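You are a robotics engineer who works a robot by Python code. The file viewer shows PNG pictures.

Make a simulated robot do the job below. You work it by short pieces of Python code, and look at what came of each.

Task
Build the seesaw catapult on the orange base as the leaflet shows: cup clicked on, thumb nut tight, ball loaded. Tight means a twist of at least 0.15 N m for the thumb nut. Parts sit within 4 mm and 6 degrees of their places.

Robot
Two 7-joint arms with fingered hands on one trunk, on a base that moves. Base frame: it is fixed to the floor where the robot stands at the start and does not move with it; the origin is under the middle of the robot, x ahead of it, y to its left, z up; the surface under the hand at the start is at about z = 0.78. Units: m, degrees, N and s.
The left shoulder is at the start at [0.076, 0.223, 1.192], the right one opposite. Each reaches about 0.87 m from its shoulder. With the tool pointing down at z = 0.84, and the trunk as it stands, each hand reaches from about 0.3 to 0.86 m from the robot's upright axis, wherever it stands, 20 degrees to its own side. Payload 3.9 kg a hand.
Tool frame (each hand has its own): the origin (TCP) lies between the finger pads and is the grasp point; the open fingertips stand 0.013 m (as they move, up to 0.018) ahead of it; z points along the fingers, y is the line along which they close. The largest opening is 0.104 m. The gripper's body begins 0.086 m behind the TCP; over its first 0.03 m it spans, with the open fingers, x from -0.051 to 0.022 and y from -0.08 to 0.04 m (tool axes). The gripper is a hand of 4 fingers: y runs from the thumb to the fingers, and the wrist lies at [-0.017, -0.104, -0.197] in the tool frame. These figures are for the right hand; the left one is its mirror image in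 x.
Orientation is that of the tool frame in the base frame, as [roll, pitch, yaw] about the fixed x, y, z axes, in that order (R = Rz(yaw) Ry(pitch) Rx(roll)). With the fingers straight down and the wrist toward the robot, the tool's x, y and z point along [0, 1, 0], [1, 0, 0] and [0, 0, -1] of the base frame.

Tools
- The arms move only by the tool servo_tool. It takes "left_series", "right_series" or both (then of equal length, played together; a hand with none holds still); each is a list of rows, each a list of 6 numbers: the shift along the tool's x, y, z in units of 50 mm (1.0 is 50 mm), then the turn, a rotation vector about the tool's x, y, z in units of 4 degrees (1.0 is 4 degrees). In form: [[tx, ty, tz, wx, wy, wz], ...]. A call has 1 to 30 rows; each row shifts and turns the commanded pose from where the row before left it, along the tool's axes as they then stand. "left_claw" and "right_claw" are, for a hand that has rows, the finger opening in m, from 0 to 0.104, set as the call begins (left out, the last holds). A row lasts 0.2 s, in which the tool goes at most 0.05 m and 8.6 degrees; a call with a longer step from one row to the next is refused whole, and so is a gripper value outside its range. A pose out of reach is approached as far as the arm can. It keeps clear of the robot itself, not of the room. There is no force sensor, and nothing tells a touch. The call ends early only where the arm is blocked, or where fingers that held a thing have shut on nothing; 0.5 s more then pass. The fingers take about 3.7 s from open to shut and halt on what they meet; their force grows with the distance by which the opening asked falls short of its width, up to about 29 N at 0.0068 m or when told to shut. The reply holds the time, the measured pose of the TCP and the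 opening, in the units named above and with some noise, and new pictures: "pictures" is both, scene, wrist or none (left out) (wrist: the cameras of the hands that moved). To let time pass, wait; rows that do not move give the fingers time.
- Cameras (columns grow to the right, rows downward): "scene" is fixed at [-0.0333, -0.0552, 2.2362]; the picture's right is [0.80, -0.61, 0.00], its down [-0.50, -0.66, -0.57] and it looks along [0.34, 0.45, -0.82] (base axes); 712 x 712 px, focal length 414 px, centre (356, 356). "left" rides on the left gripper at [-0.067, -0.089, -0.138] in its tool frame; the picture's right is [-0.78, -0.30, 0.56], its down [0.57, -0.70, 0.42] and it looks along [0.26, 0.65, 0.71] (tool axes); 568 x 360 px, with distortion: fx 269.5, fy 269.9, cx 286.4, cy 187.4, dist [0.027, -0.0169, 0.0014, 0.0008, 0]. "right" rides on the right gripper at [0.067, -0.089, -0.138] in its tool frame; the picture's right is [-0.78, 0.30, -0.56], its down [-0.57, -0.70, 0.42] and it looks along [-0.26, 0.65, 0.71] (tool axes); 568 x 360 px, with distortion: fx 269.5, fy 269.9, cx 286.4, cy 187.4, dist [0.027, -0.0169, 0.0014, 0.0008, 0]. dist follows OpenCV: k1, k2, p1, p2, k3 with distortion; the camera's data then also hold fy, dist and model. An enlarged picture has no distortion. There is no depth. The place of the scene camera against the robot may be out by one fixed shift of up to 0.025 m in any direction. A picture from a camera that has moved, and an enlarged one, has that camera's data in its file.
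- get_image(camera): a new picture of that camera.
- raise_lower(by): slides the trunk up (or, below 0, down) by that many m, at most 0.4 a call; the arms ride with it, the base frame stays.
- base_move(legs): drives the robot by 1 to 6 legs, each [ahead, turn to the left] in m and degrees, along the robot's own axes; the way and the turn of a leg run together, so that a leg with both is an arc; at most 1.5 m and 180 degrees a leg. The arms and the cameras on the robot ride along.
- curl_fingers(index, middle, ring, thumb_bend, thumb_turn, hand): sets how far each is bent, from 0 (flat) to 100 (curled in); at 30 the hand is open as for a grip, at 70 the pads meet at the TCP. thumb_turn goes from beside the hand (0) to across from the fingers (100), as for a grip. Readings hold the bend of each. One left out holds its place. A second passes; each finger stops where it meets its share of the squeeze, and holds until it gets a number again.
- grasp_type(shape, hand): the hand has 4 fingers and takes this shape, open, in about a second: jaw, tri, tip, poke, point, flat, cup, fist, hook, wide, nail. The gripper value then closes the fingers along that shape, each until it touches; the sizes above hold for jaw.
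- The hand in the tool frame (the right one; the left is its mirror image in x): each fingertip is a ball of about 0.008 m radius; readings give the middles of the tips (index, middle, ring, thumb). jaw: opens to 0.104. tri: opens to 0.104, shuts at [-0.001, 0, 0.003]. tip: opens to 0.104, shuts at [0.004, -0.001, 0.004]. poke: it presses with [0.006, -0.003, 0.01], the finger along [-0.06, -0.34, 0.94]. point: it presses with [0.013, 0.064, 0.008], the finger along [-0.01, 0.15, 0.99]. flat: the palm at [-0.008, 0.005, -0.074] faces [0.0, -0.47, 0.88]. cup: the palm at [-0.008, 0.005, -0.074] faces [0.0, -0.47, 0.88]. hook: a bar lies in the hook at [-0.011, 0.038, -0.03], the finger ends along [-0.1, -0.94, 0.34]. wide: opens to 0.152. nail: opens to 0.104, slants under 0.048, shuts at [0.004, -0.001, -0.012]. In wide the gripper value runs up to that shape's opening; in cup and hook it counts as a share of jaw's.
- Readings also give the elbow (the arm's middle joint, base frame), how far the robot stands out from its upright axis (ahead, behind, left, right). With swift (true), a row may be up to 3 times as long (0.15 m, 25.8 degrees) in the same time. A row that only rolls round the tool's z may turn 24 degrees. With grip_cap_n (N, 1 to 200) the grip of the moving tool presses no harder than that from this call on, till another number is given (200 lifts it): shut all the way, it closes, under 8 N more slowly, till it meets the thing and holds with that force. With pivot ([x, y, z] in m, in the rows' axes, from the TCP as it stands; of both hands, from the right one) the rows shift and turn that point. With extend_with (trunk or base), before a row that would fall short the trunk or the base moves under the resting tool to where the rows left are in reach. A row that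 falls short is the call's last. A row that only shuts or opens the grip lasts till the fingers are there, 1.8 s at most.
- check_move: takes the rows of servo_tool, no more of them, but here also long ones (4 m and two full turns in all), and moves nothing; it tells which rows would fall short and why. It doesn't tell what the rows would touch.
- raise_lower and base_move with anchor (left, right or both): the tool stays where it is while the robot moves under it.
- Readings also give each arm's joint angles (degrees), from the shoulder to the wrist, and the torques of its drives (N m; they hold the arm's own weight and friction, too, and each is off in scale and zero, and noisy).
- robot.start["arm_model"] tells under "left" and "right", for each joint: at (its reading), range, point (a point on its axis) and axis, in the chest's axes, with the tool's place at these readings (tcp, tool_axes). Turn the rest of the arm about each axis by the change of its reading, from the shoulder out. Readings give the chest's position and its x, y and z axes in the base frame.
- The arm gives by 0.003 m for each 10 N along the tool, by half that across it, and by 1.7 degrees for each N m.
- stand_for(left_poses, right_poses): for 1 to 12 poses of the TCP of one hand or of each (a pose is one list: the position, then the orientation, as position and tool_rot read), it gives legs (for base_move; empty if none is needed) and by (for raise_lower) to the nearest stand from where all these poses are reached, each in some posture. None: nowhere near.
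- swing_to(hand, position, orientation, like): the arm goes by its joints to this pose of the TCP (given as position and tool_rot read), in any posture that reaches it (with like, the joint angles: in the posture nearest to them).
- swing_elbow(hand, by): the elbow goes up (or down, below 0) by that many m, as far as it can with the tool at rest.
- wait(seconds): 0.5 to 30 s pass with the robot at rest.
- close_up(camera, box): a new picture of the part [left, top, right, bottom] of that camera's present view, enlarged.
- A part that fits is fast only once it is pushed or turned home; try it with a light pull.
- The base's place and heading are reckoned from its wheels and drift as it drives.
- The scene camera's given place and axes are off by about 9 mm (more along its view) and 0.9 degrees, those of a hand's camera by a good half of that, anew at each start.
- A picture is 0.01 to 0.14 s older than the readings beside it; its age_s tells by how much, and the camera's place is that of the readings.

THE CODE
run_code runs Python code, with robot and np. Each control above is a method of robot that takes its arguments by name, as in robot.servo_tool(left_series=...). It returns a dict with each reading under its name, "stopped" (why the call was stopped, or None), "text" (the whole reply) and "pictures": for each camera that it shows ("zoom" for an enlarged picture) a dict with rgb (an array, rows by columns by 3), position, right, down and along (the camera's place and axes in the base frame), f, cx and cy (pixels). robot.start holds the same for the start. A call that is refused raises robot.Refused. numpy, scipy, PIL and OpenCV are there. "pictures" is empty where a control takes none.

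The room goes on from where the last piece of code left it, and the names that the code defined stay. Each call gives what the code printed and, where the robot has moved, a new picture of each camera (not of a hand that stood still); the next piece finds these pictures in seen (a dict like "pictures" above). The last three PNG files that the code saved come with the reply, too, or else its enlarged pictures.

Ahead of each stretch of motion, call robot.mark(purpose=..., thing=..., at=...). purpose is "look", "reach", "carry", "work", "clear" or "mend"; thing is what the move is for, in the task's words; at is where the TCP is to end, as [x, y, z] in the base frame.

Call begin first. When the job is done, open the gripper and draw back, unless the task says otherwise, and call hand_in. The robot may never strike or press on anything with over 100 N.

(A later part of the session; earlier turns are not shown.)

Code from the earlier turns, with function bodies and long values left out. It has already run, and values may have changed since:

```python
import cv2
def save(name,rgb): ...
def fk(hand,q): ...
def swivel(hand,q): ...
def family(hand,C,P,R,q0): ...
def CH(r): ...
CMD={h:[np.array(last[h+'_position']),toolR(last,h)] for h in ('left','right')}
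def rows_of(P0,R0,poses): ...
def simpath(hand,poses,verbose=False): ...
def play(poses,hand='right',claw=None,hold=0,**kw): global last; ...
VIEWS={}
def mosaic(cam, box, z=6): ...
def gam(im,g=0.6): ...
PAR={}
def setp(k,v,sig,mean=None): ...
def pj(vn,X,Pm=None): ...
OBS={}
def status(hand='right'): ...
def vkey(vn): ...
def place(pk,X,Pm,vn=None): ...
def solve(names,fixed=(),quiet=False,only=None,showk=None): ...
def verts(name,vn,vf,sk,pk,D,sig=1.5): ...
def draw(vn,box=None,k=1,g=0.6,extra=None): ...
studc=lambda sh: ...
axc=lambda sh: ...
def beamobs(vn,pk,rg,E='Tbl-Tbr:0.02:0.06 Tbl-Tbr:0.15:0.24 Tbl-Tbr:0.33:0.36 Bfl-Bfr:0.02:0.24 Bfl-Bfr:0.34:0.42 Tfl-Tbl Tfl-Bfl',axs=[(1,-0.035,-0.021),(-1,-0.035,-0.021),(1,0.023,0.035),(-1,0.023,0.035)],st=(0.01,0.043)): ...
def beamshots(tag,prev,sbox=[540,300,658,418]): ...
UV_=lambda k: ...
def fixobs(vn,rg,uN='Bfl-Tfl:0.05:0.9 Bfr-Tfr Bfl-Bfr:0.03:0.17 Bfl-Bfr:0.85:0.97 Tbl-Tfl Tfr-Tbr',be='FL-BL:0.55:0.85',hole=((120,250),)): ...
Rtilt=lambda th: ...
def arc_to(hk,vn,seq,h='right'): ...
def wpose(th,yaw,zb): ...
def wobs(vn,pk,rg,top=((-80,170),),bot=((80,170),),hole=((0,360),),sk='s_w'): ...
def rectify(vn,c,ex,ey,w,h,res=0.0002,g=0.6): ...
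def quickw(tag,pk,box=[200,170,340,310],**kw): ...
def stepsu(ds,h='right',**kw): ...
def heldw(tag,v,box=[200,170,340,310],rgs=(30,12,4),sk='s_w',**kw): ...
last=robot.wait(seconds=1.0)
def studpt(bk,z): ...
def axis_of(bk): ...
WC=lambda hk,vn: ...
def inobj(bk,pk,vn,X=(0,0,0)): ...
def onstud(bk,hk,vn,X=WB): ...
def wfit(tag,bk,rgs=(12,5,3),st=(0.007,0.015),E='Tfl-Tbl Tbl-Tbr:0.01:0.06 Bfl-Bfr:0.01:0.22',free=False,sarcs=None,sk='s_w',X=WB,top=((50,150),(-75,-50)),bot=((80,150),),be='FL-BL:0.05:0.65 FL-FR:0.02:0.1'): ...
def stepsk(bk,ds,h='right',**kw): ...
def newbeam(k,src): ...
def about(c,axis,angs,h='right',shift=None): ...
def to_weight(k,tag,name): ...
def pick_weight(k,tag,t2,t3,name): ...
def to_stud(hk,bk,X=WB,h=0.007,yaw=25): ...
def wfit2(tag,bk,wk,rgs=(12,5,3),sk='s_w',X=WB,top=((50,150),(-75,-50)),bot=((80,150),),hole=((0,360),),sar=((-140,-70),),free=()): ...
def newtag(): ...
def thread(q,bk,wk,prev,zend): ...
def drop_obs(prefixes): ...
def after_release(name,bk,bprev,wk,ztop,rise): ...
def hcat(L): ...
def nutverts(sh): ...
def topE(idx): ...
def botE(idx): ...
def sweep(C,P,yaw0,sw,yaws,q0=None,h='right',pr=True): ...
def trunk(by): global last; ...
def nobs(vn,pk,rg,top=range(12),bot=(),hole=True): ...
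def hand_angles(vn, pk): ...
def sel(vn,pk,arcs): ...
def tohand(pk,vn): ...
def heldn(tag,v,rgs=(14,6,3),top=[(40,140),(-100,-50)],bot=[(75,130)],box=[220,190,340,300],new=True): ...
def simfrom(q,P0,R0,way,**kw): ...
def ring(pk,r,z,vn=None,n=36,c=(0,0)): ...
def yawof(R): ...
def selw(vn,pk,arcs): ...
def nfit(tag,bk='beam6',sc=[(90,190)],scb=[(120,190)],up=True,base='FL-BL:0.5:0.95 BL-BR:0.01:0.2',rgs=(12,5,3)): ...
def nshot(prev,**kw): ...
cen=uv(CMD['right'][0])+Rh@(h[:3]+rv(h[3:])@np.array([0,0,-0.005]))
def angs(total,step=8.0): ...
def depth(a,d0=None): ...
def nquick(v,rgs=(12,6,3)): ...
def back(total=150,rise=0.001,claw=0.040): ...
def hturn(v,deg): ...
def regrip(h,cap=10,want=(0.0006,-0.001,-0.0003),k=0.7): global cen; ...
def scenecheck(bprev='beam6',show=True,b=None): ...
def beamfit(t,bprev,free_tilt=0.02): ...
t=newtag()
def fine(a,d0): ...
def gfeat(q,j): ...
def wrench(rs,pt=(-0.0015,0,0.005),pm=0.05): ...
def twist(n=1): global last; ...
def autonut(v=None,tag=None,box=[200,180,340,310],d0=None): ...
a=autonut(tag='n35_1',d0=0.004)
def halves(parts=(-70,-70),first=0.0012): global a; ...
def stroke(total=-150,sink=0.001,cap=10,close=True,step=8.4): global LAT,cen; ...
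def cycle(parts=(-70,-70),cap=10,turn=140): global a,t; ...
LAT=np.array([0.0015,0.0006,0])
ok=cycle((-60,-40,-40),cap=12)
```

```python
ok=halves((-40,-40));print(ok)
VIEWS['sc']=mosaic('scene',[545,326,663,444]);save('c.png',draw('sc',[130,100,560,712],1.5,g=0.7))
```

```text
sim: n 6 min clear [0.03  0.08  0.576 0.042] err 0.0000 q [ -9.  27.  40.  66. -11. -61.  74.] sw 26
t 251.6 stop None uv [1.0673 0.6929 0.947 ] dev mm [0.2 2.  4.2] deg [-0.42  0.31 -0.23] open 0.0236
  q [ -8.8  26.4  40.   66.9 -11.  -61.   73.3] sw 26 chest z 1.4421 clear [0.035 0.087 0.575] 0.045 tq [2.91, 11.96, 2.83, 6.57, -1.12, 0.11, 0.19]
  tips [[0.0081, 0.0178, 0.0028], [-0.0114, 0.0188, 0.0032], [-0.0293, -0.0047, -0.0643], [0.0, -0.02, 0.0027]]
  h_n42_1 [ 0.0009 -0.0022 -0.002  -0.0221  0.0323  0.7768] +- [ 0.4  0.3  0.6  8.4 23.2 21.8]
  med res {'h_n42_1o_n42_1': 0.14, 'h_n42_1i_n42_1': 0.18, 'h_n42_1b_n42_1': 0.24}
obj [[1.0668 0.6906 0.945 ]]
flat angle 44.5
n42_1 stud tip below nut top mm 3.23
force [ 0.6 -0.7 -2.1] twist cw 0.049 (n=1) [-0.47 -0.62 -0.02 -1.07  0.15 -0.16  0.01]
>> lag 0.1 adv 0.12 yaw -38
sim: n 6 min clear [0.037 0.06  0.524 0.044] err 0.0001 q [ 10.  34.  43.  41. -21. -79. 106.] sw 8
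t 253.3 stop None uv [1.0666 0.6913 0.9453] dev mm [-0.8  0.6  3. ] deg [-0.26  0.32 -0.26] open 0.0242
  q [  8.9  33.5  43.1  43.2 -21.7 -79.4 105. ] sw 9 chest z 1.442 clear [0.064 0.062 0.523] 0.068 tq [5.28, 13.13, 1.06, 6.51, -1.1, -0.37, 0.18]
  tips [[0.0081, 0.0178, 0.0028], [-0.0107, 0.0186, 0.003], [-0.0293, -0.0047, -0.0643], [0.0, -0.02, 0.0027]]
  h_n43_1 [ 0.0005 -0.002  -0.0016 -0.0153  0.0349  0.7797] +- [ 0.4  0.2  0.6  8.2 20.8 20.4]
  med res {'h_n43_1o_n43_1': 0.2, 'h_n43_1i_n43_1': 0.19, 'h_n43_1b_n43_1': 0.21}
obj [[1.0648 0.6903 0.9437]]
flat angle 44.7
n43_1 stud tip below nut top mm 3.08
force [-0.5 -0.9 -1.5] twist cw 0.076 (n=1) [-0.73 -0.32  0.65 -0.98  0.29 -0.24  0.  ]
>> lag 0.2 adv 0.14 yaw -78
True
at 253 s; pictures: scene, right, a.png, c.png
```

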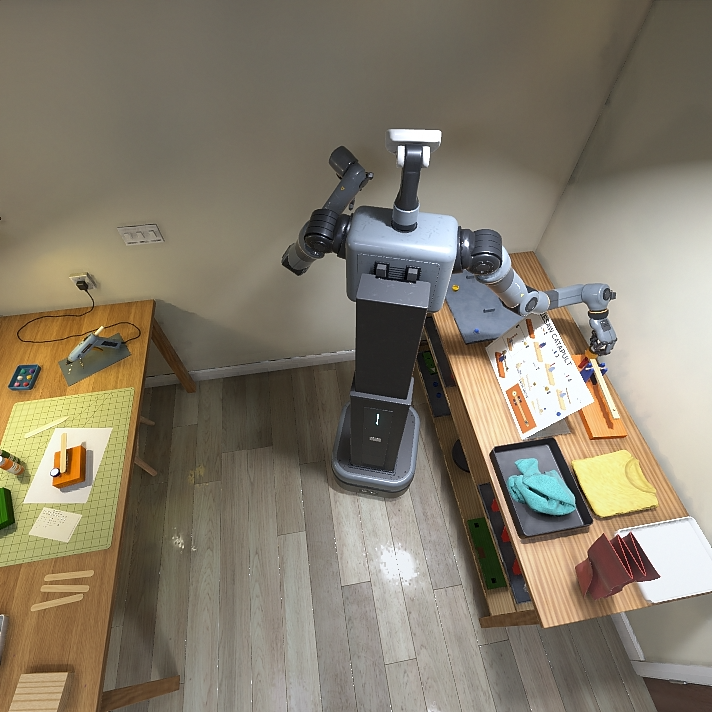

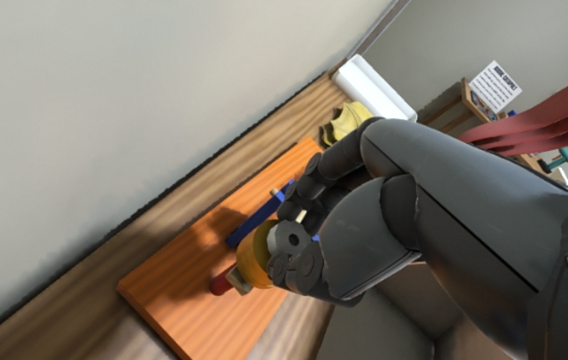

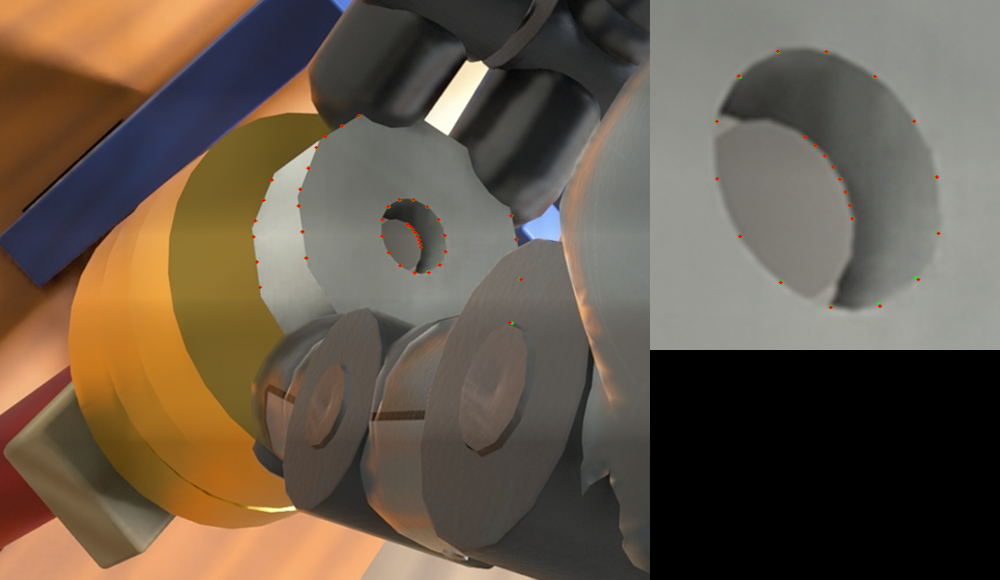

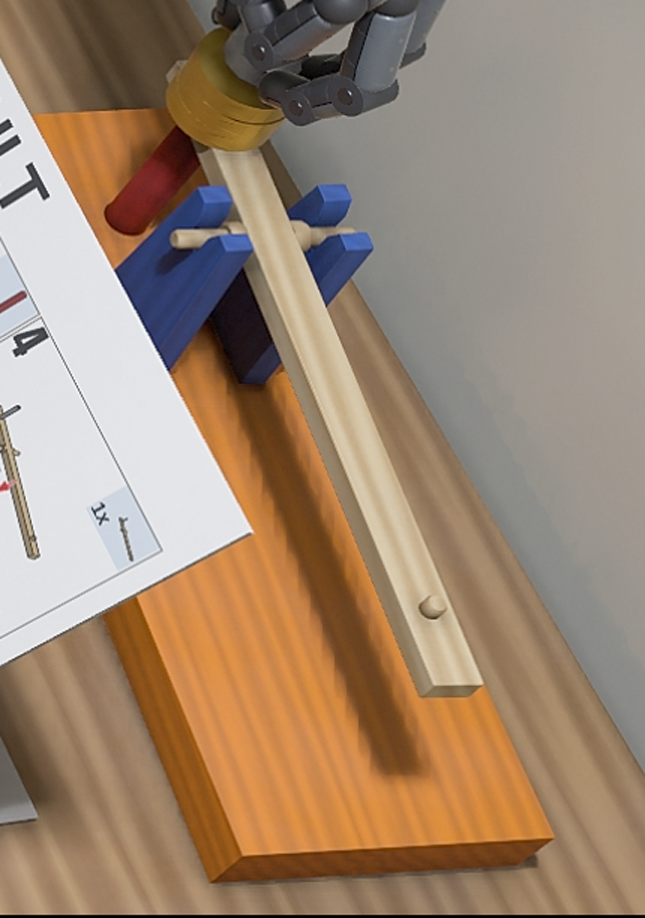

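```python
def halves(parts=(-70,-70)):
    global a
    for i,p_ in enumerate(parts):
        f0=np.degrees(PAR['h_'+a][5]);d0=PAR['s_d'][0]
        fz=wrench([last])[0][2];sink=0.0006*abs(p_)/140+float(np.clip((fz+3)*0.0004,0,0.0015))
        stroke(p_,sink=sink,close=False);a=autonut(d0=d0-0.00125*abs(p_)/360);tw=twist()
        lag=(np.degrees(PAR['h_'+a][5])-f0+10)%30-10;adv=1000*(d0-PAR['s_d'][0]);print('>> lag %.1f adv %.2f yaw %.0f'%(lag,adv,yawof(CMD['right'][1])))
        if tw>0.11: tw=twist(5)
        if tw>0.11 or lag>(10 if i==0 else 3): return False
    return True
LAT=np.array([0.0,0.0005,0])
ok=cycle((-40,-35,-35,-30),cap=12);print(ok)
VIEWS['sc']=mosaic('scene',[545,326,663,444]);save('c.png',draw('sc',[130,100,560,712],1.5,g=0.7))
```

```text
sim: n 20 min clear [0.033 0.06  0.524 0.044] err 0.0003 q [-12.  56.  32.  34.  97. -58. -76.] sw 70
t 258.5 stop None uv [1.0659 0.692  0.947 ] dev mm [-0.5  1.6  2.9] deg [-0.43 -0.08 -0.28] open 0.0404
  q [-14.5  55.3  32.5  37.8  97.5 -58.2 -74.5] sw 70 chest z 1.4395 clear [0.078 0.068 0.669] 0.138 tq [1.5, 17.87, 3.64, 4.49, -0.05, 0.09, 0.22]
  tips [[0.0091, 0.0276, 0.0037], [-0.0109, 0.0279, 0.0024], [-0.0307, -0.0078, -0.0541], [-0.0005, -0.0291, 0.0027]]
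  h_n44_1 [-0.0024 -0.001  -0.0022 -0.0102  0.0608  0.9629] +- [ 0.4  0.3  0.7  9.5 16.9 19.5]
  med res {'h_n44_1o_n44_1': 0.09, 'h_n44_1i_n44_1': 0.12, 'h_n44_1b_n44_1': 0.04}
obj [[1.0655 0.6895 0.9447]]
flat angle 55.2
n44_1 stud tip below nut top mm 3.08
shift [-0.  -0.   0.2] open 0.0212
sim: n 6 min clear [0.064 0.07  0.674 0.071] err 0.0003 q [-33.  48.  21.  71.  57. -27.  10.] sw 77
t 262.5 stop None uv [1.0655 0.6926 0.9472] dev mm [-1.1  1.3  4.2] deg [-0.37 -0.21 -0.39] open 0.0207
  q [-32.8  46.3  23.5  71.8  55.4 -28.7   9.2] sw 74 chest z 1.441 clear [0.064 0.077 0.674] 0.073 tq [-0.05, 12.74, 5.77, 3.51, -0.46, 0.41, 0.15]
  tips [[0.0076, 0.0183, 0.0045], [-0.0105, 0.016, 0.0038], [-0.0298, -0.0052, -0.0633], [-0.0012, -0.022, 0.0031]]
  h_n45_1 [-0.001  -0.0009 -0.0023 -0.0113  0.0506  0.973 ] +- [ 0.5  0.3  0.7 10.  19.5 23.3]
  med res {'h_n45_1o_n45_1': 0.18, 'h_n45_1i_n45_1': 0.18, 'h_n45_1b_n45_1': 0.15}
obj [[1.0651 0.6916 0.9448]]
flat angle 55.8
n45_1 stud tip below nut top mm 2.88
force [ 0.3  0.8 -3.6] twist cw -0.021 (n=1) [ 0.23 -0.66 -1.46 -0.59  0.32 -0.33 -0.03]
>> lag 0.6 adv 0.20 yaw 22
sim: n 6 min clear [0.028 0.076 0.613 0.039] err 0.0002 q [-21.  31.  33.  72.   9. -47.  55.] sw 45
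t 264.3 stop None uv [1.0655 0.6922 0.9452] dev mm [-1.4  0.8  2.3] deg [-0.22  0.03 -0.25] open 0.0209
  q [-20.6  30.8  33.6  73.2   7.8 -47.3  53.8] sw 43 chest z 1.441 clear [0.03  0.083 0.611] 0.041 tq [1.42, 11.49, 4.31, 6.06, -0.82, 0.32, 0.2]
  tips [[0.0076, 0.0183, 0.0045], [-0.0104, 0.016, 0.003], [-0.0298, -0.0052, -0.0633], [-0.0012, -0.022, 0.0031]]
  h_n46_1 [-0.0012 -0.0007 -0.0019 -0.0198  0.0548  0.9766] +- [ 0.5  0.3  0.7  9.8 19.5 23. ]
  med res {'h_n46_1o_n46_1': 0.16, 'h_n46_1i_n46_1': 0.25, 'h_n46_1b_n46_1': 0.06}
obj [[1.0642 0.6918 0.9432]]
flat angle 56.0
n46_1 stud tip below nut top mm 2.82
force [ 0.1  0.3 -2.4] twist cw 0.048 (n=1) [-0.07 -1.12 -0.65 -0.71  0.31 -0.17  0.02]
>> lag 0.2 adv 0.06 yaw -13
sim: n 6 min clear [0.027 0.083 0.561 0.039] err 0.0003 q [ -6.  29.  38.  62. -12. -67.  84.] sw 26
t 266.0 stop None uv [1.0666 0.6921 0.9458] dev mm [-0.6  0.7  3.4] deg [-0.42  0.35 -0.14] open 0.0214
  q [ -7.2  29.   36.8  64.  -11.7 -67.4  84.4] sw 27 chest z 1.4402 clear [0.039 0.088 0.56 ] 0.047 tq [4.4, 11.72, 2.39, 6.96, -0.9, 0.14, 0.22]
  tips [[0.0076, 0.0183, 0.0045], [-0.0104, 0.016, 0.003], [-0.0298, -0.0052, -0.0633], [-0.0012, -0.022, 0.0031]]
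  h_n47_1 [-0.0012 -0.0008 -0.0019 -0.0243  0.0532  0.9782] +- [ 0.5  0.3  0.7  9.9 19.7 23.2]
  med res {'h_n47_1o_n47_1': 0.14, 'h_n47_1i_n47_1': 0.27, 'h_n47_1b_n47_1': 0.06}
obj [[1.0654 0.6924 0.9439]]
flat angle 56.0
n47_1 stud tip below nut top mm 2.72
force [-0.3  1.2 -1.6] twist cw 0.072 (n=1) [ 0.6  -1.06 -0.5  -0.38  0.42  0.01  0.04]
>> lag 0.1 adv 0.10 yaw -48
sim: n 5 min clear [0.043 0.06  0.524 0.047] err 0.0001 q [  8.  35.  38.  42. -16. -80. 107.] sw 13
t 267.3 stop None uv [1.0661 0.6935 0.9458] dev mm [-1.2  2.3  4. ] deg [-0.01  0.35 -0.19] open 0.022
  q [  7.2  34.6  39.1  44.4 -17.2 -80.6 106.6] sw 13 chest z 1.4402 clear [0.064 0.062 0.522] 0.067 tq [6.85, 13.28, 0.93, 6.34, -0.83, -0.08, 0.18]
  tips [[0.0076, 0.0183, 0.0045], [-0.0104, 0.016, 0.003], [-0.0298, -0.0052, -0.0633], [-0.0003, -0.0209, 0.003]]
  h_n48_1 [-0.0006 -0.0009 -0.0024 -0.0252  0.0288  0.9699] +- [ 0.5  0.3  0.7 10.  20.1 22.8]
  med res {'h_n48_1o_n48_1': 0.2, 'h_n48_1i_n48_1': 0.36, 'h_n48_1b_n48_1': 0.25}
obj [[1.0653 0.6938 0.9433]]
flat angle 55.6
n48_1 stud tip below nut top mm 2.56
force [-0.1  1.2 -1.6] twist cw 0.075 (n=1) [ 0.99 -0.23  0.03 -0.92  0.56  0.08  0.  ]
>> lag -0.5 adv 0.17 yaw -78
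True
at 267 s; pictures: scene, a.png, c.png
```

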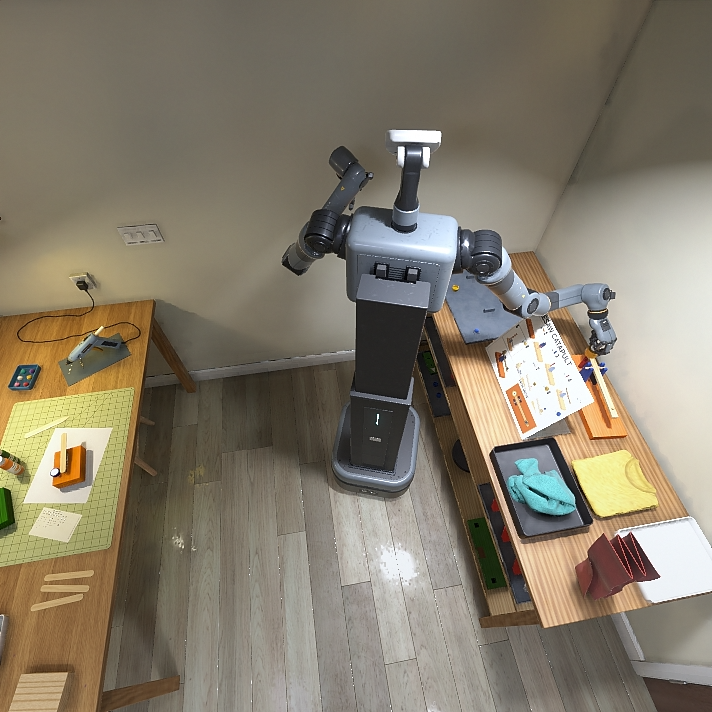

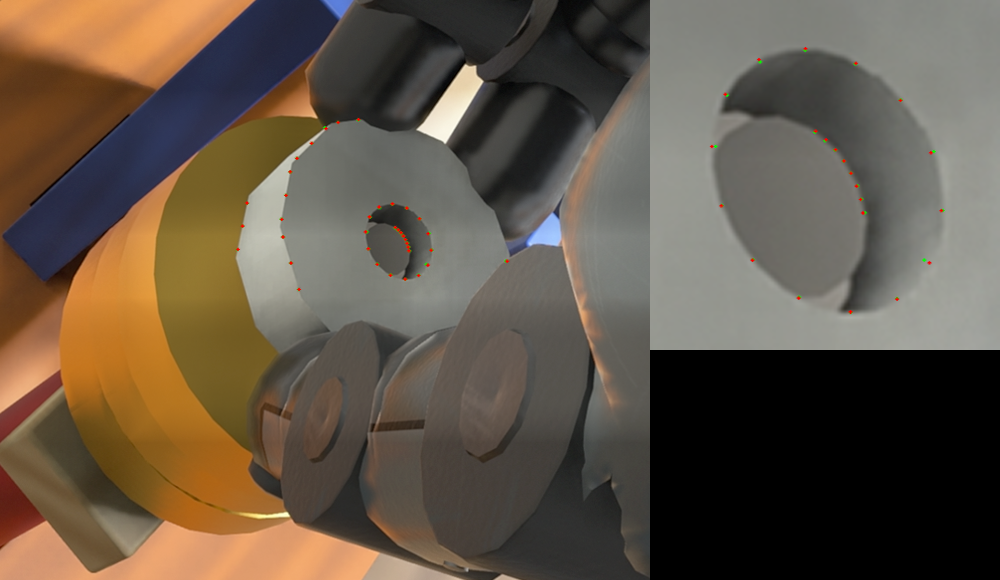

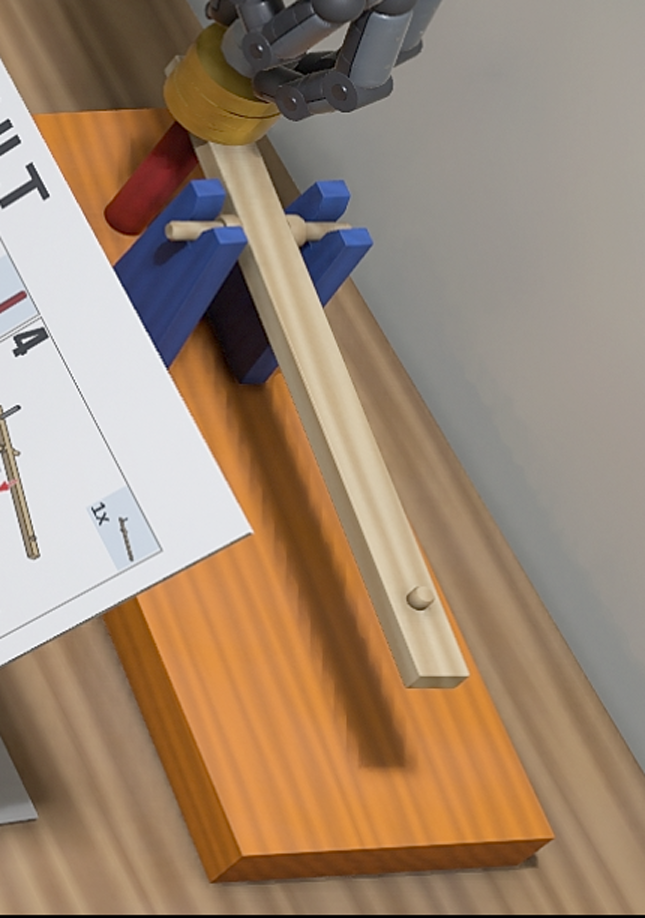

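```python
back(140,0.0018);d=PAR['s_d'][0]
qq=np.array(last['right_joint angles']);C=CH(last);F=[q for q in family('right',C,*CMD['right'],qq) if q[5]<0];q1=min(F,key=lambda q:abs(swivel('right',q)-48))
dz=fk('right',q1)[2][3][2]-fk('right',qq)[2][3][2];print(swivel('right',q1),dz)
last=robot.swing_elbow(hand='right',by=float(dz));print(last['text'][:200]);status()
a=autonut()
```

```text
sim: n 20 min clear [0.029 0.06  0.524 0.04 ] err 0.0003 q [-13.  57.  29.  35. 101. -58. -76.] sw 77
t 272.6 stop None uv [1.0643 0.6941 0.9461] dev mm [-2.1  3.2  2.5] deg [-0.15 -0.51 -0.18] open 0.0406
  q [-15.2  55.8  30.1  38.5  99.6 -56.7 -74.1] sw 74 chest z 1.4428 clear [0.077 0.07  0.67 ] 0.138 tq [1.07, 17.92, 4.04, 4.32, 0.01, 0.14, 0.22]
  tips [[0.0099, 0.0274, 0.0043], [-0.0109, 0.0279, 0.0042], [-0.0294, -0.0078, -0.0538], [0.0001, -0.0293, 0.0029]]
44.06350110222112 -0.014555767192316854
time: 273.3
left_position: [0.7992, 1.0041, 1.2923]
left_tool_rot: [-179.9, 0.0, 131.7]
left_opening: 0.1037
left_shape: jaw
left_bend: [30.0, 30.0, 30.0, 30.0, 98.0]
left_fingertips: [[-0.0116, 0.058
t 273.3 stop None uv [1.0654 0.6925 0.945 ] dev mm [-1.   1.6  1.4] deg [-0.04 -0.43 -0.15] open 0.0406
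  q [-12.7  52.7  38.3  38.6  89.4 -59.9 -73.7] sw 58 chest z 1.4431 clear [0.077 0.07  0.666] 0.138 tq [1.61, 17.9, 3.54, 5.43, -0.07, 0.26, 0.22]
  tips [[0.0099, 0.0274, 0.0043], [-0.0109, 0.0279, 0.0042], [-0.0294, -0.0078, -0.0538], [0.0001, -0.0293, 0.0029]]
  h_n49_1 [-0.0011 -0.0013 -0.0012 -0.0111  0.0485  0.6323] +- [ 0.4  0.3  0.6  8.4 22.9 20.4]
  med res {'h_n49_1o_n49_1': 0.1, 'h_n49_1i_n49_1': 0.13, 'h_n49_1b_n49_1': 0.12}
obj [[1.066  0.691  0.9437]]
flat angle 36.2
n49_1 stud tip below nut top mm 2.60
at 273 s; pictures: scene, right, a.png
```

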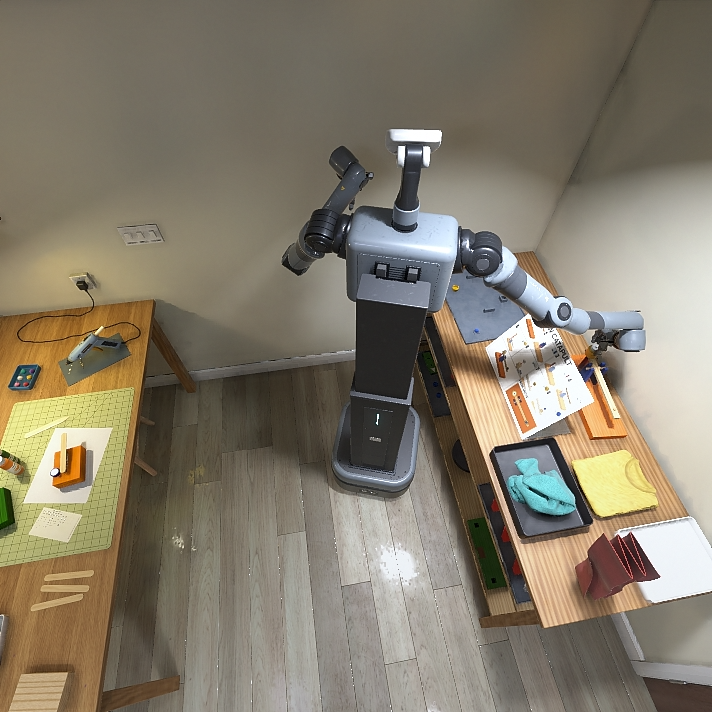

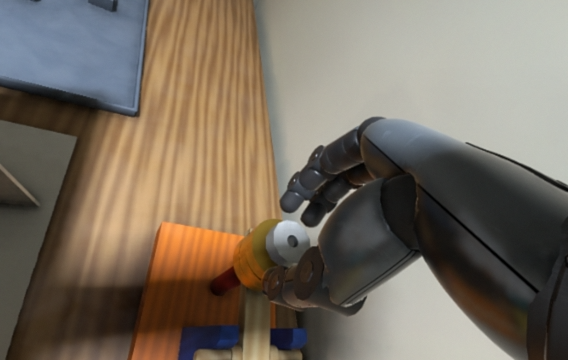

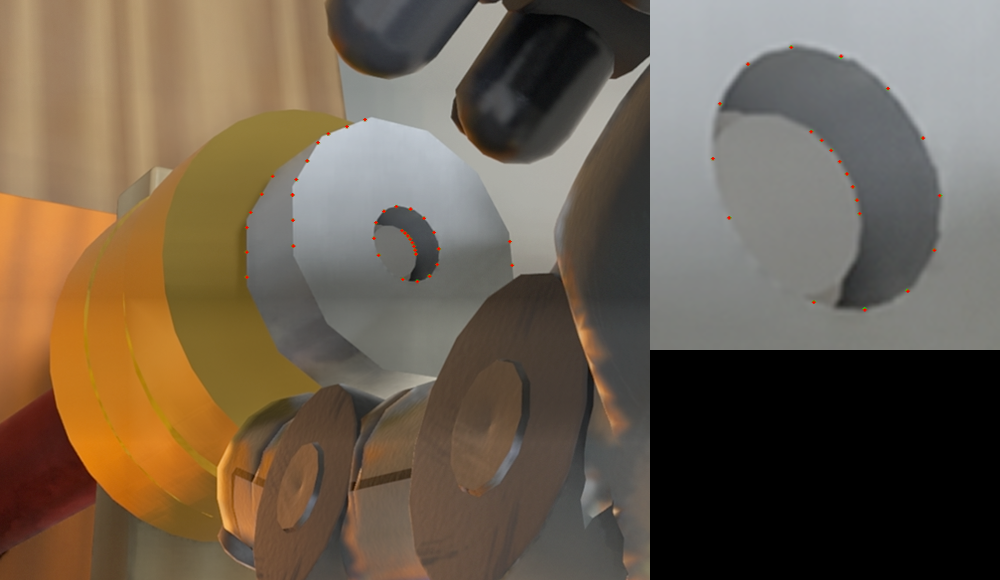

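```python
regrip(PAR['h_'+a],cap=12,k=0.0,want=(0.0003,-0.0015,-0.0027))
LAT=np.array([0.0,-0.0005,0])
ok=halves((-40,-35,-35,-30));print(ok)
VIEWS['sc']=mosaic('scene',[545,326,663,444]);save('c.png',draw('sc',[130,100,560,712],1.5,g=0.7))
```

```text
shift [-0.  -0.   1.5] open 0.0239
sim: n 6 min clear [0.064 0.07  0.671 0.083] err 0.0001 q [-27.  40.  32.  70.  52. -35.   0.] sw 60
t 276.0 stop None uv [1.0662 0.6933 0.9472] dev mm [-0.4  2.5  3.1] deg [-0.33 -0.11 -0.4 ] open 0.023
  q [-26.7  38.3  34.5  71.2  50.8 -36.7  -1.2] sw 57 chest z 1.4431 clear [0.066 0.076 0.671] 0.087 tq [-0.19, 12.33, 5.34, 4.47, -0.75, 0.52, 0.14]
  tips [[0.0078, 0.0172, 0.0027], [-0.0112, 0.018, 0.0036], [-0.0299, -0.0052, -0.0642], [0.0, -0.0218, 0.0018]]
  h_n50_1 [-0.0004 -0.0021 -0.0031 -0.0167  0.0489  0.6865] +- [ 0.4  0.3  0.7  8.7 23.9 22.8]
  med res {'h_n50_1o_n50_1': 0.17, 'h_n50_1i_n50_1': 0.17, 'h_n50_1b_n50_1': 0.09}
obj [[1.0667 0.6913 0.944 ]]
flat angle 39.3
n50_1 stud tip below nut top mm 2.41
force [ 1.9 -0.4 -4.6] twist cw 0.042 (n=1) [-0.34 -1.33 -0.88 -1.42 -0.02 -0.22 -0.04]
>> lag 3.1 adv 0.19 yaw 22
sim: n 6 min clear [0.038 0.076 0.613 0.047] err 0.0002 q [-15.  26.  42.  72.   4. -48.  45.] sw 31
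t 277.7 stop None uv [1.0656 0.6916 0.9477] dev mm [-1.2  0.7  3.8] deg [-0.26  0.02 -0.33] open 0.0229
  q [-14.8  25.2  42.5  72.9   4.  -48.6  44.1] sw 31 chest z 1.4431 clear [0.041 0.083 0.613] 0.050 tq [0.91, 12.54, 3.82, 7.93, -1.21, 0.47, 0.2]
  tips [[0.0078, 0.0172, 0.0027], [-0.0109, 0.018, 0.0038], [-0.0299, -0.0052, -0.0642], [0.0, -0.0218, 0.0018]]
  h_n51_1 [-0.0004 -0.0021 -0.0033 -0.0196  0.0416  0.686 ] +- [ 0.4  0.3  0.6  8.7 23.2 22.8]
  med res {'h_n51_1o_n51_1': 0.2, 'h_n51_1i_n51_1': 0.15, 'h_n51_1b_n51_1': 0.07}
obj [[1.0649 0.6897 0.9444]]
flat angle 39.3
n51_1 stud tip below nut top mm 2.28
force [-0.7 -0.8  0.7] twist cw 0.053 (n=1) [-1.18 -0.01  0.18  0.14 -0.1  -0.1   0.02]
>> lag -0.0 adv 0.12 yaw -13
sim: n 6 min clear [0.036 0.083 0.557 0.044] err 0.0000 q [ -1.  25.  47.  61. -21. -65.  78.] sw 14
t 279.3 stop None uv [1.0655 0.6931 0.9459] dev mm [-1.7  2.2  3.5] deg [-0.27  0.62  0.06] open 0.0229
  q [ -1.1  24.   47.3  62.5 -20.8 -65.1  77.6] sw 14 chest z 1.4431 clear [0.045 0.089 0.557] 0.049 tq [4.46, 11.52, 1.23, 6.8, -0.95, -0.08, 0.18]
  tips [[0.0078, 0.0172, 0.0027], [-0.0106, 0.0177, 0.0031], [-0.0299, -0.0052, -0.0642], [0.0, -0.0218, 0.0018]]
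  h_n52_1 [-0.0005 -0.002  -0.0026 -0.0301  0.0382  0.6919] +- [ 0.4  0.3  0.6  8.7 23.3 22.6]
  med res {'h_n52_1o_n52_1': 0.1, 'h_n52_1i_n52_1': 0.19, 'h_n52_1b_n52_1': 0.08}
obj [[1.0638 0.6921 0.9432]]
flat angle 39.6
n52_1 stud tip below nut top mm 2.24
force [-0.7  0.1 -2. ] twist cw 0.078 (n=1) [-0.03 -0.98 -0.08 -1.31  0.36 -0.29  0.  ]
>> lag 0.3 adv 0.05 yaw -48
sim: n 5 min clear [0.043 0.06  0.523 0.047] err 0.0001 q [ 12.  33.  49.  40. -28. -77. 104.] sw 2
t 280.6 stop None uv [1.0668 0.6912 0.946 ] dev mm [-0.6  0.6  4.2] deg [-0.24  0.61 -0.58] open 0.023
  q [ 11.4  31.8  49.1  42.4 -28.3 -77.8 103. ] sw 2 chest z 1.4431 clear [0.064 0.063 0.522] 0.068 tq [6.9, 12.56, -0.43, 6.1, -0.57, -0.22, 0.1]
  tips [[0.0078, 0.0172, 0.0027], [-0.0112, 0.0177, 0.0027], [-0.0299, -0.0052, -0.0642], [0.0, -0.0218, 0.0018]]
  h_n53_1 [-0.0006 -0.002  -0.0024 -0.0239  0.041   0.688 ] +- [ 0.4  0.3  0.6  8.4 22.8 22.5]
  med res {'h_n53_1o_n53_1': 0.13, 'h_n53_1i_n53_1': 0.11, 'h_n53_1b_n53_1': 0.09}
obj [[1.0648 0.6913 0.9435]]
flat angle 39.4
n53_1 stud tip below nut top mm 2.13
force [-0.9  1.3 -2.5] twist cw 0.030 (n=1) [ 0.6  -0.72 -0.18 -1.68  0.81 -0.11 -0.08]
>> lag -0.2 adv 0.10 yaw -78
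True
at 281 s; pictures: scene, right, a.png, c.png
```

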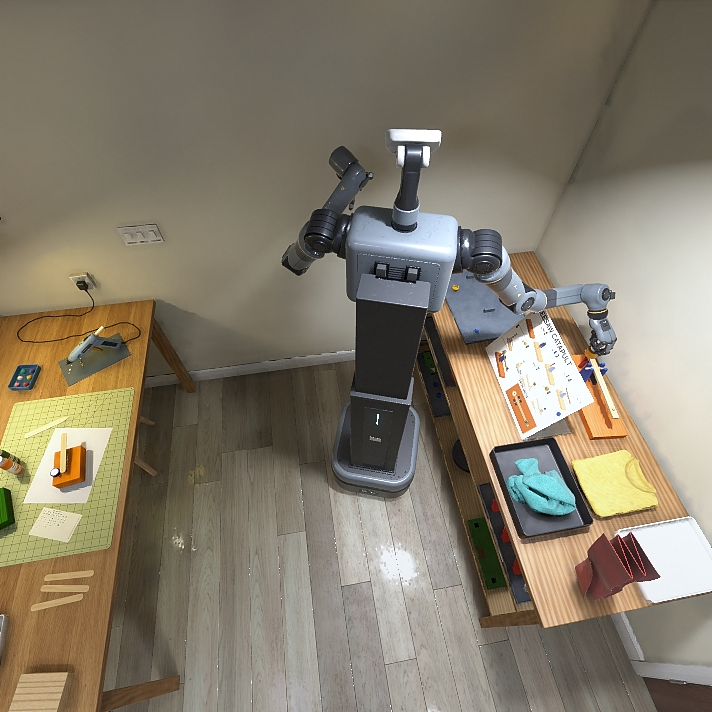

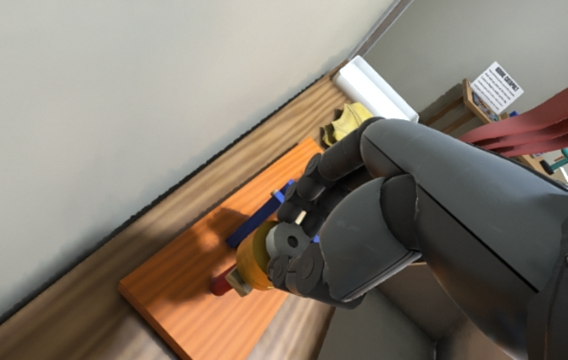

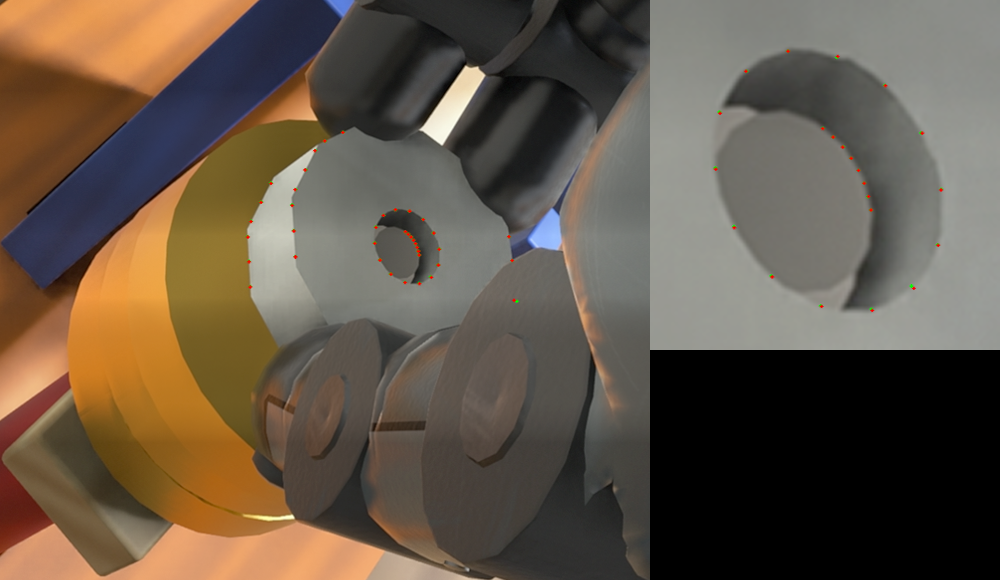

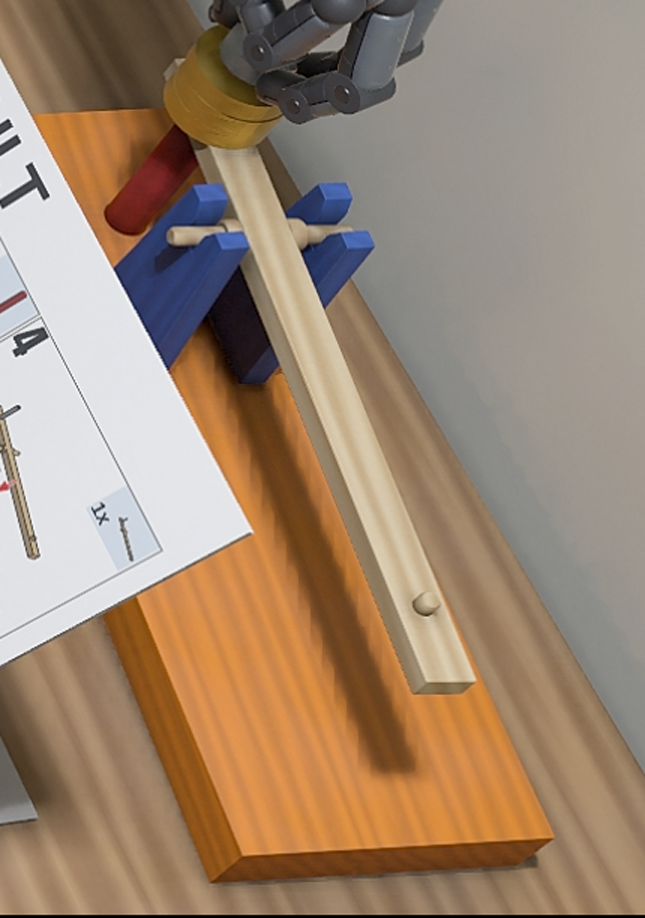

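```python
def cycle(parts=(-70,-70),cap=10,turn=140):
    global a,t
    back(turn,0.0025);d=PAR['s_d'][0];a=autonut();assert abs(PAR['s_d'][0]-d)<0.0003
    regrip(PAR['h_'+a],cap=cap,k=0.0,want=(0.0003,-0.0015,-0.0027))
    return halves(parts)
ok=cycle((-40,-25,-25,-25,-25),cap=14);print(ok)
VIEWS['sc']=mosaic('scene',[545,326,663,444]);save('c.png',draw('sc',[130,100,560,712],1.5,g=0.7))
```

```text
sim: n 20 min clear [0.038 0.06  0.523 0.046] err 0.0002 q [-11.  54.  36.  34.  92. -60. -76.] sw 61
t 286.7 stop None uv [1.0663 0.6926 0.9469] dev mm [-0.1  2.1  2.6] deg [-0.16 -0.25 -0.52] open 0.0417
  q [-13.1  53.5  37.   38.3  91.3 -59.8 -74. ] sw 60 chest z 1.4425 clear [0.079 0.069 0.667] 0.140 tq [0.85, 16.85, 3.37, 5.08, -0.01, 0.22, 0.2]
  tips [[0.0093, 0.027, 0.0035], [-0.0108, 0.0285, 0.0029], [-0.0303, -0.0066, -0.0546], [0.0001, -0.0294, 0.0028]]
  h_n54_1 [-0.0014 -0.0008 -0.003  -0.0068  0.0481  0.8792] +- [ 0.3  0.2  0.5  7.9 20.  19.7]
  med res {'h_n54_1o_n54_1': 0.08, 'h_n54_1i_n54_1': 0.11, 'h_n54_1b_n54_1': 0.1}
obj [[1.0663 0.6911 0.9438]]
flat angle 50.4
n54_1 stud tip below nut top mm 2.15
shift [-0.  -0.  -0.4] open 0.0237
sim: n 6 min clear [0.063 0.07  0.672 0.08 ] err 0.0002 q [-29.  41.  30.  70.  53. -34.   2.] sw 63
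t 290.7 stop None uv [1.0646 0.6927 0.9448] dev mm [-1.9  1.9  2.2] deg [-0.32 -0.23 -0.4 ] open 0.0218
  q [-28.   39.7  32.3  71.5  51.5 -35.3   0.9] sw 60 chest z 1.4425 clear [0.066 0.076 0.671] 0.083 tq [0.12, 12.26, 5.67, 4.67, -0.6, 0.58, 0.21]
  tips [[0.0079, 0.0167, 0.0041], [-0.011, 0.0157, 0.0023], [-0.0303, -0.0051, -0.0654], [-0.001, -0.0226, 0.0018]]
  h_n55_1 [-0.0019 -0.001  -0.0024 -0.0206  0.0528  0.8714] +- [ 0.4  0.3  0.6  8.2 23.9 22.4]
  med res {'h_n55_1o_n55_1': 0.3, 'h_n55_1i_n55_1': 0.3, 'h_n55_1b_n55_1': 0.09}
obj [[1.0634 0.6911 0.9423]]
flat angle 49.9
n55_1 stud tip below nut top mm 1.99
force [ 1.4  0.4 -3.9] twist cw 0.087 (n=1) [ 0.06 -1.33 -0.8  -0.91  0.15 -0.17  0.03]
>> lag -0.4 adv 0.16 yaw 22
sim: n 4 min clear [0.041 0.076 0.629 0.049] err 0.0000 q [-20.  30.  38.  72.  16. -43.  36.] sw 41
t 292.0 stop None uv [1.0658 0.6932 0.9455] dev mm [-1.   2.3  2.9] deg [-0.24  0.2  -0.12] open 0.0214
  q [-19.7  29.1  38.4  73.4  15.6 -43.8  35.6] sw 40 chest z 1.4425 clear [0.045 0.08  0.628] 0.053 tq [0.95, 11.42, 4.23, 6.34, -0.74, 0.35, 0.2]
  tips [[0.0079, 0.0167, 0.0041], [-0.011, 0.0157, 0.0023], [-0.0303, -0.0051, -0.0654], [0.0003, -0.0216, 0.0021]]
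  h_n56_1 [-0.0017 -0.0009 -0.0024 -0.0247  0.0539  0.8612] +- [ 0.4  0.3  0.6  8.1 23.9 21.7]
  med res {'h_n56_1o_n56_1': 0.32, 'h_n56_1i_n56_1': 0.21, 'h_n56_1b_n56_1': 0.1}
obj [[1.0642 0.6925 0.943 ]]
flat angle 49.3
n56_1 stud tip below nut top mm 1.91
force [-0.3  0.1 -2.3] twist cw 0.065 (n=1) [-0.41 -1.38 -0.46 -0.85  0.3  -0.29  0.02]
>> lag -0.6 adv 0.08 yaw -3
sim: n 4 min clear [0.033 0.081 0.589 0.044] err 0.0000 q [-10.  25.  43.  68.  -8. -55.  61.] sw 25
t 293.2 stop None uv [1.066  0.6933 0.9457] dev mm [-1.   2.4  3.5] deg [-0.43  0.35 -0.46] open 0.0216
  q [-10.   24.1  43.1  69.8  -8.1 -55.2  60.9] sw 25 chest z 1.4405 clear [0.032 0.087 0.587] 0.043 tq [2.93, 11.29, 1.95, 6.9, -0.79, 0.26, 0.17]
  tips [[0.0079, 0.0167, 0.0041], [-0.011, 0.0157, 0.0023], [-0.0303, -0.0051, -0.0654], [-0.0004, -0.0216, 0.0022]]
  h_n57_1 [-0.0017 -0.001  -0.0023 -0.0306  0.0594  0.8752] +- [ 0.4  0.3  0.6  8.2 24.3 22.1]
  med res {'h_n57_1o_n57_1': 0.37, 'h_n57_1i_n57_1': 0.33, 'h_n57_1b_n57_1': 0.12}
obj [[1.0641 0.6933 0.9433]]
flat angle 50.1
n57_1 stud tip below nut top mm 1.83
force [ 0.1  0.6 -2.8] twist cw 0.008 (n=1) [-0.1  -1.12 -0.87 -1.02  0.42 -0.15 -0.01]
>> lag 0.8 adv 0.08 yaw -28
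sim: n 4 min clear [0.035 0.085 0.551 0.043] err 0.0000 q [  0.  26.  46.  58. -21. -68.  83.] sw 15
t 294.3 stop None uv [1.0655 0.6943 0.9471] dev mm [-1.8  3.5  5.1] deg [-0.43  0.57 -0.63] open 0.0215
  q [ -1.1  25.8  44.6  60.8 -20.  -68.   83.4] sw 16 chest z 1.4401 clear [0.042 0.09  0.55 ] 0.047 tq [5.21, 11.9, 0.9, 6.77, -0.76, -0.01, 0.2]
  tips [[0.0079, 0.0167, 0.0041], [-0.011, 0.0157, 0.0023], [-0.0303, -0.0051, -0.0654], [-0.0004, -0.0216, 0.0022]]
  h_n58_1 [-0.0018 -0.0011 -0.0021 -0.0326  0.0488  0.8943] +- [ 0.4  0.3  0.6  8.3 25.2 23.5]
  med res {'h_n58_1o_n58_1': 0.4, 'h_n58_1i_n58_1': 0.34, 'h_n58_1b_n58_1': 0.12}
obj [[1.0636 0.6951 0.9448]]
flat angle 51.2
n58_1 stud tip below nut top mm 1.80
force [-0.6  1.2 -1.9] twist cw 0.089 (n=1) [ 0.63 -0.73 -0.62 -1.13  0.57 -0.15  0.02]
>> lag 1.1 adv 0.03 yaw -53
sim: n 4 min clear [0.044 0.06  0.523 0.049] err 0.0001 q [ 11.  34.  46.  41. -25. -78. 104.] sw 5
t 295.5 stop None uv [1.0666 0.6925 0.9467] dev mm [-0.7  1.9  5.2] deg [-0.4   0.42 -0.55] open 0.0216
  q [ 10.2  32.5  46.1  43.1 -25.2 -78.7 103.9] sw 6 chest z 1.4401 clear [0.062 0.063 0.52 ] 0.066 tq [6.94, 12.94, 0.03, 6.73, -0.68, -0.26, 0.21]
  tips [[0.0079, 0.0167, 0.0041], [-0.011, 0.0157, 0.0023], [-0.0303, -0.0051, -0.0654], [-0.0004, -0.0216, 0.0022]]
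  h_n59_1 [-0.0016 -0.0013 -0.0022 -0.0312  0.0287  0.4227] +- [ 0.4  0.2  0.6  9.8 21.4 20.4]
  med res {'h_n59_1o_n59_1': 0.24, 'h_n59_1i_n59_1': 0.34, 'h_n59_1b_n59_1': 0.13}
obj [[1.0651 0.6938 0.9443]]
flat angle 24.2
n59_1 stud tip below nut top mm 1.72
force [-0.9  1.5 -1.4] twist cw 0.152 (n=1) [ 0.74 -0.41 -0.05 -0.93  0.7  -0.14  0.03]
>> lag 3.0 adv 0.08 yaw -78
force [-0.8  1.6 -1.7] twist cw 0.127 (n=5) [ 0.8  -0.67  0.11 -0.91  0.74 -0.1   0.01]
False
at 298 s; pictures: scene, a.png, c.png
```

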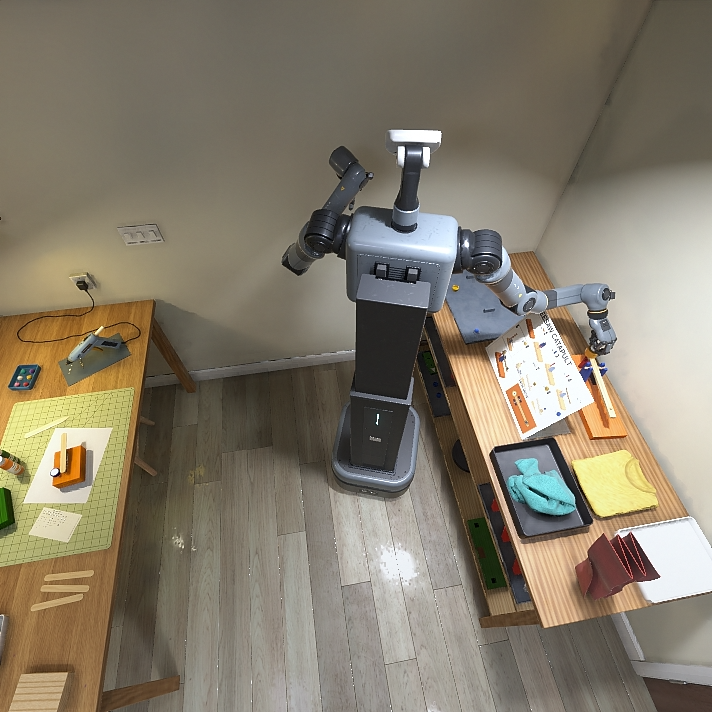

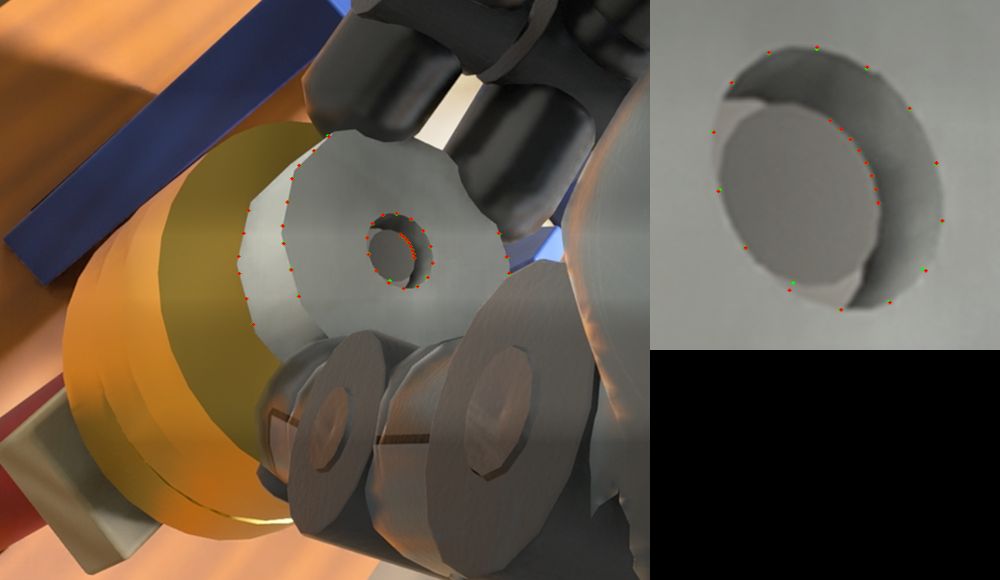

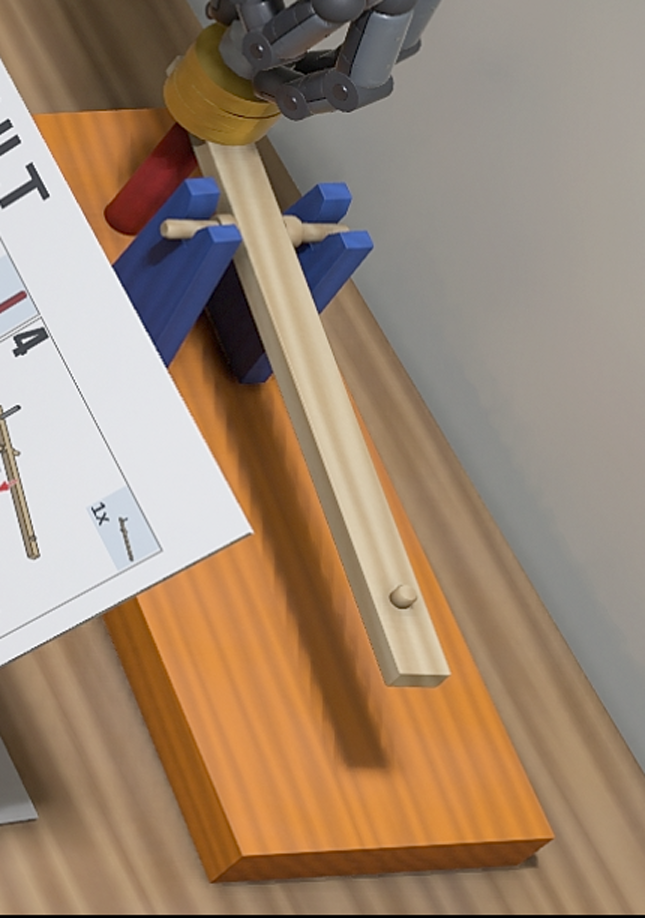

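```python
back(135,0.0018);a=autonut()
VIEWS['sc']=mosaic('scene',[545,326,663,444]);save('c.png',draw('sc',[130,100,560,712],1.5,g=0.7))
VIEWS['hw']=mosaic('right',[170,200,350,360]);save('b.png',gam(VIEWS['hw']['rgb'],0.75));twist(4)
```

```text
sim: n 20 min clear [0.035 0.06  0.523 0.044] err 0.0003 q [-17.  52.  35.  44.  93. -54. -66.] sw 66
t 302.7 stop None uv [1.0656 0.6931 0.9455] dev mm [-0.7  2.6  2.3] deg [-0.28 -0.39 -0.51] open 0.0412
  q [-18.7  51.8  34.7  46.6  92.9 -53.7 -65.4] sw 66 chest z 1.4416 clear [0.073 0.07  0.677] 0.132 tq [0.92, 16.99, 4.76, 4.51, -0.07, 0.19, 0.2]
  tips [[0.0087, 0.0286, 0.0036], [-0.0104, 0.0278, 0.0041], [-0.0303, -0.0078, -0.0541], [-0.0002, -0.0298, 0.002]]
  h_n60_1 [-0.002  -0.0016 -0.0021 -0.0113  0.0535  0.7322] +- [ 0.4  0.3  0.6  8.  23.2 20.6]
  med res {'h_n60_1o_n60_1': 0.16, 'h_n60_1i_n60_1': 0.16, 'h_n60_1b_n60_1': 0.14}
obj [[1.0659 0.6907 0.9434]]
flat angle 42.0
n60_1 stud tip below nut top mm 1.81
force [-0.1 -0.2 -0.2] twist cw 0.020 (n=4) [-0.16 -0.2   0.02 -0.22 -0.05 -0.01  0.01]
at 304 s; pictures: scene, right, a.png, c.png, b.png
```

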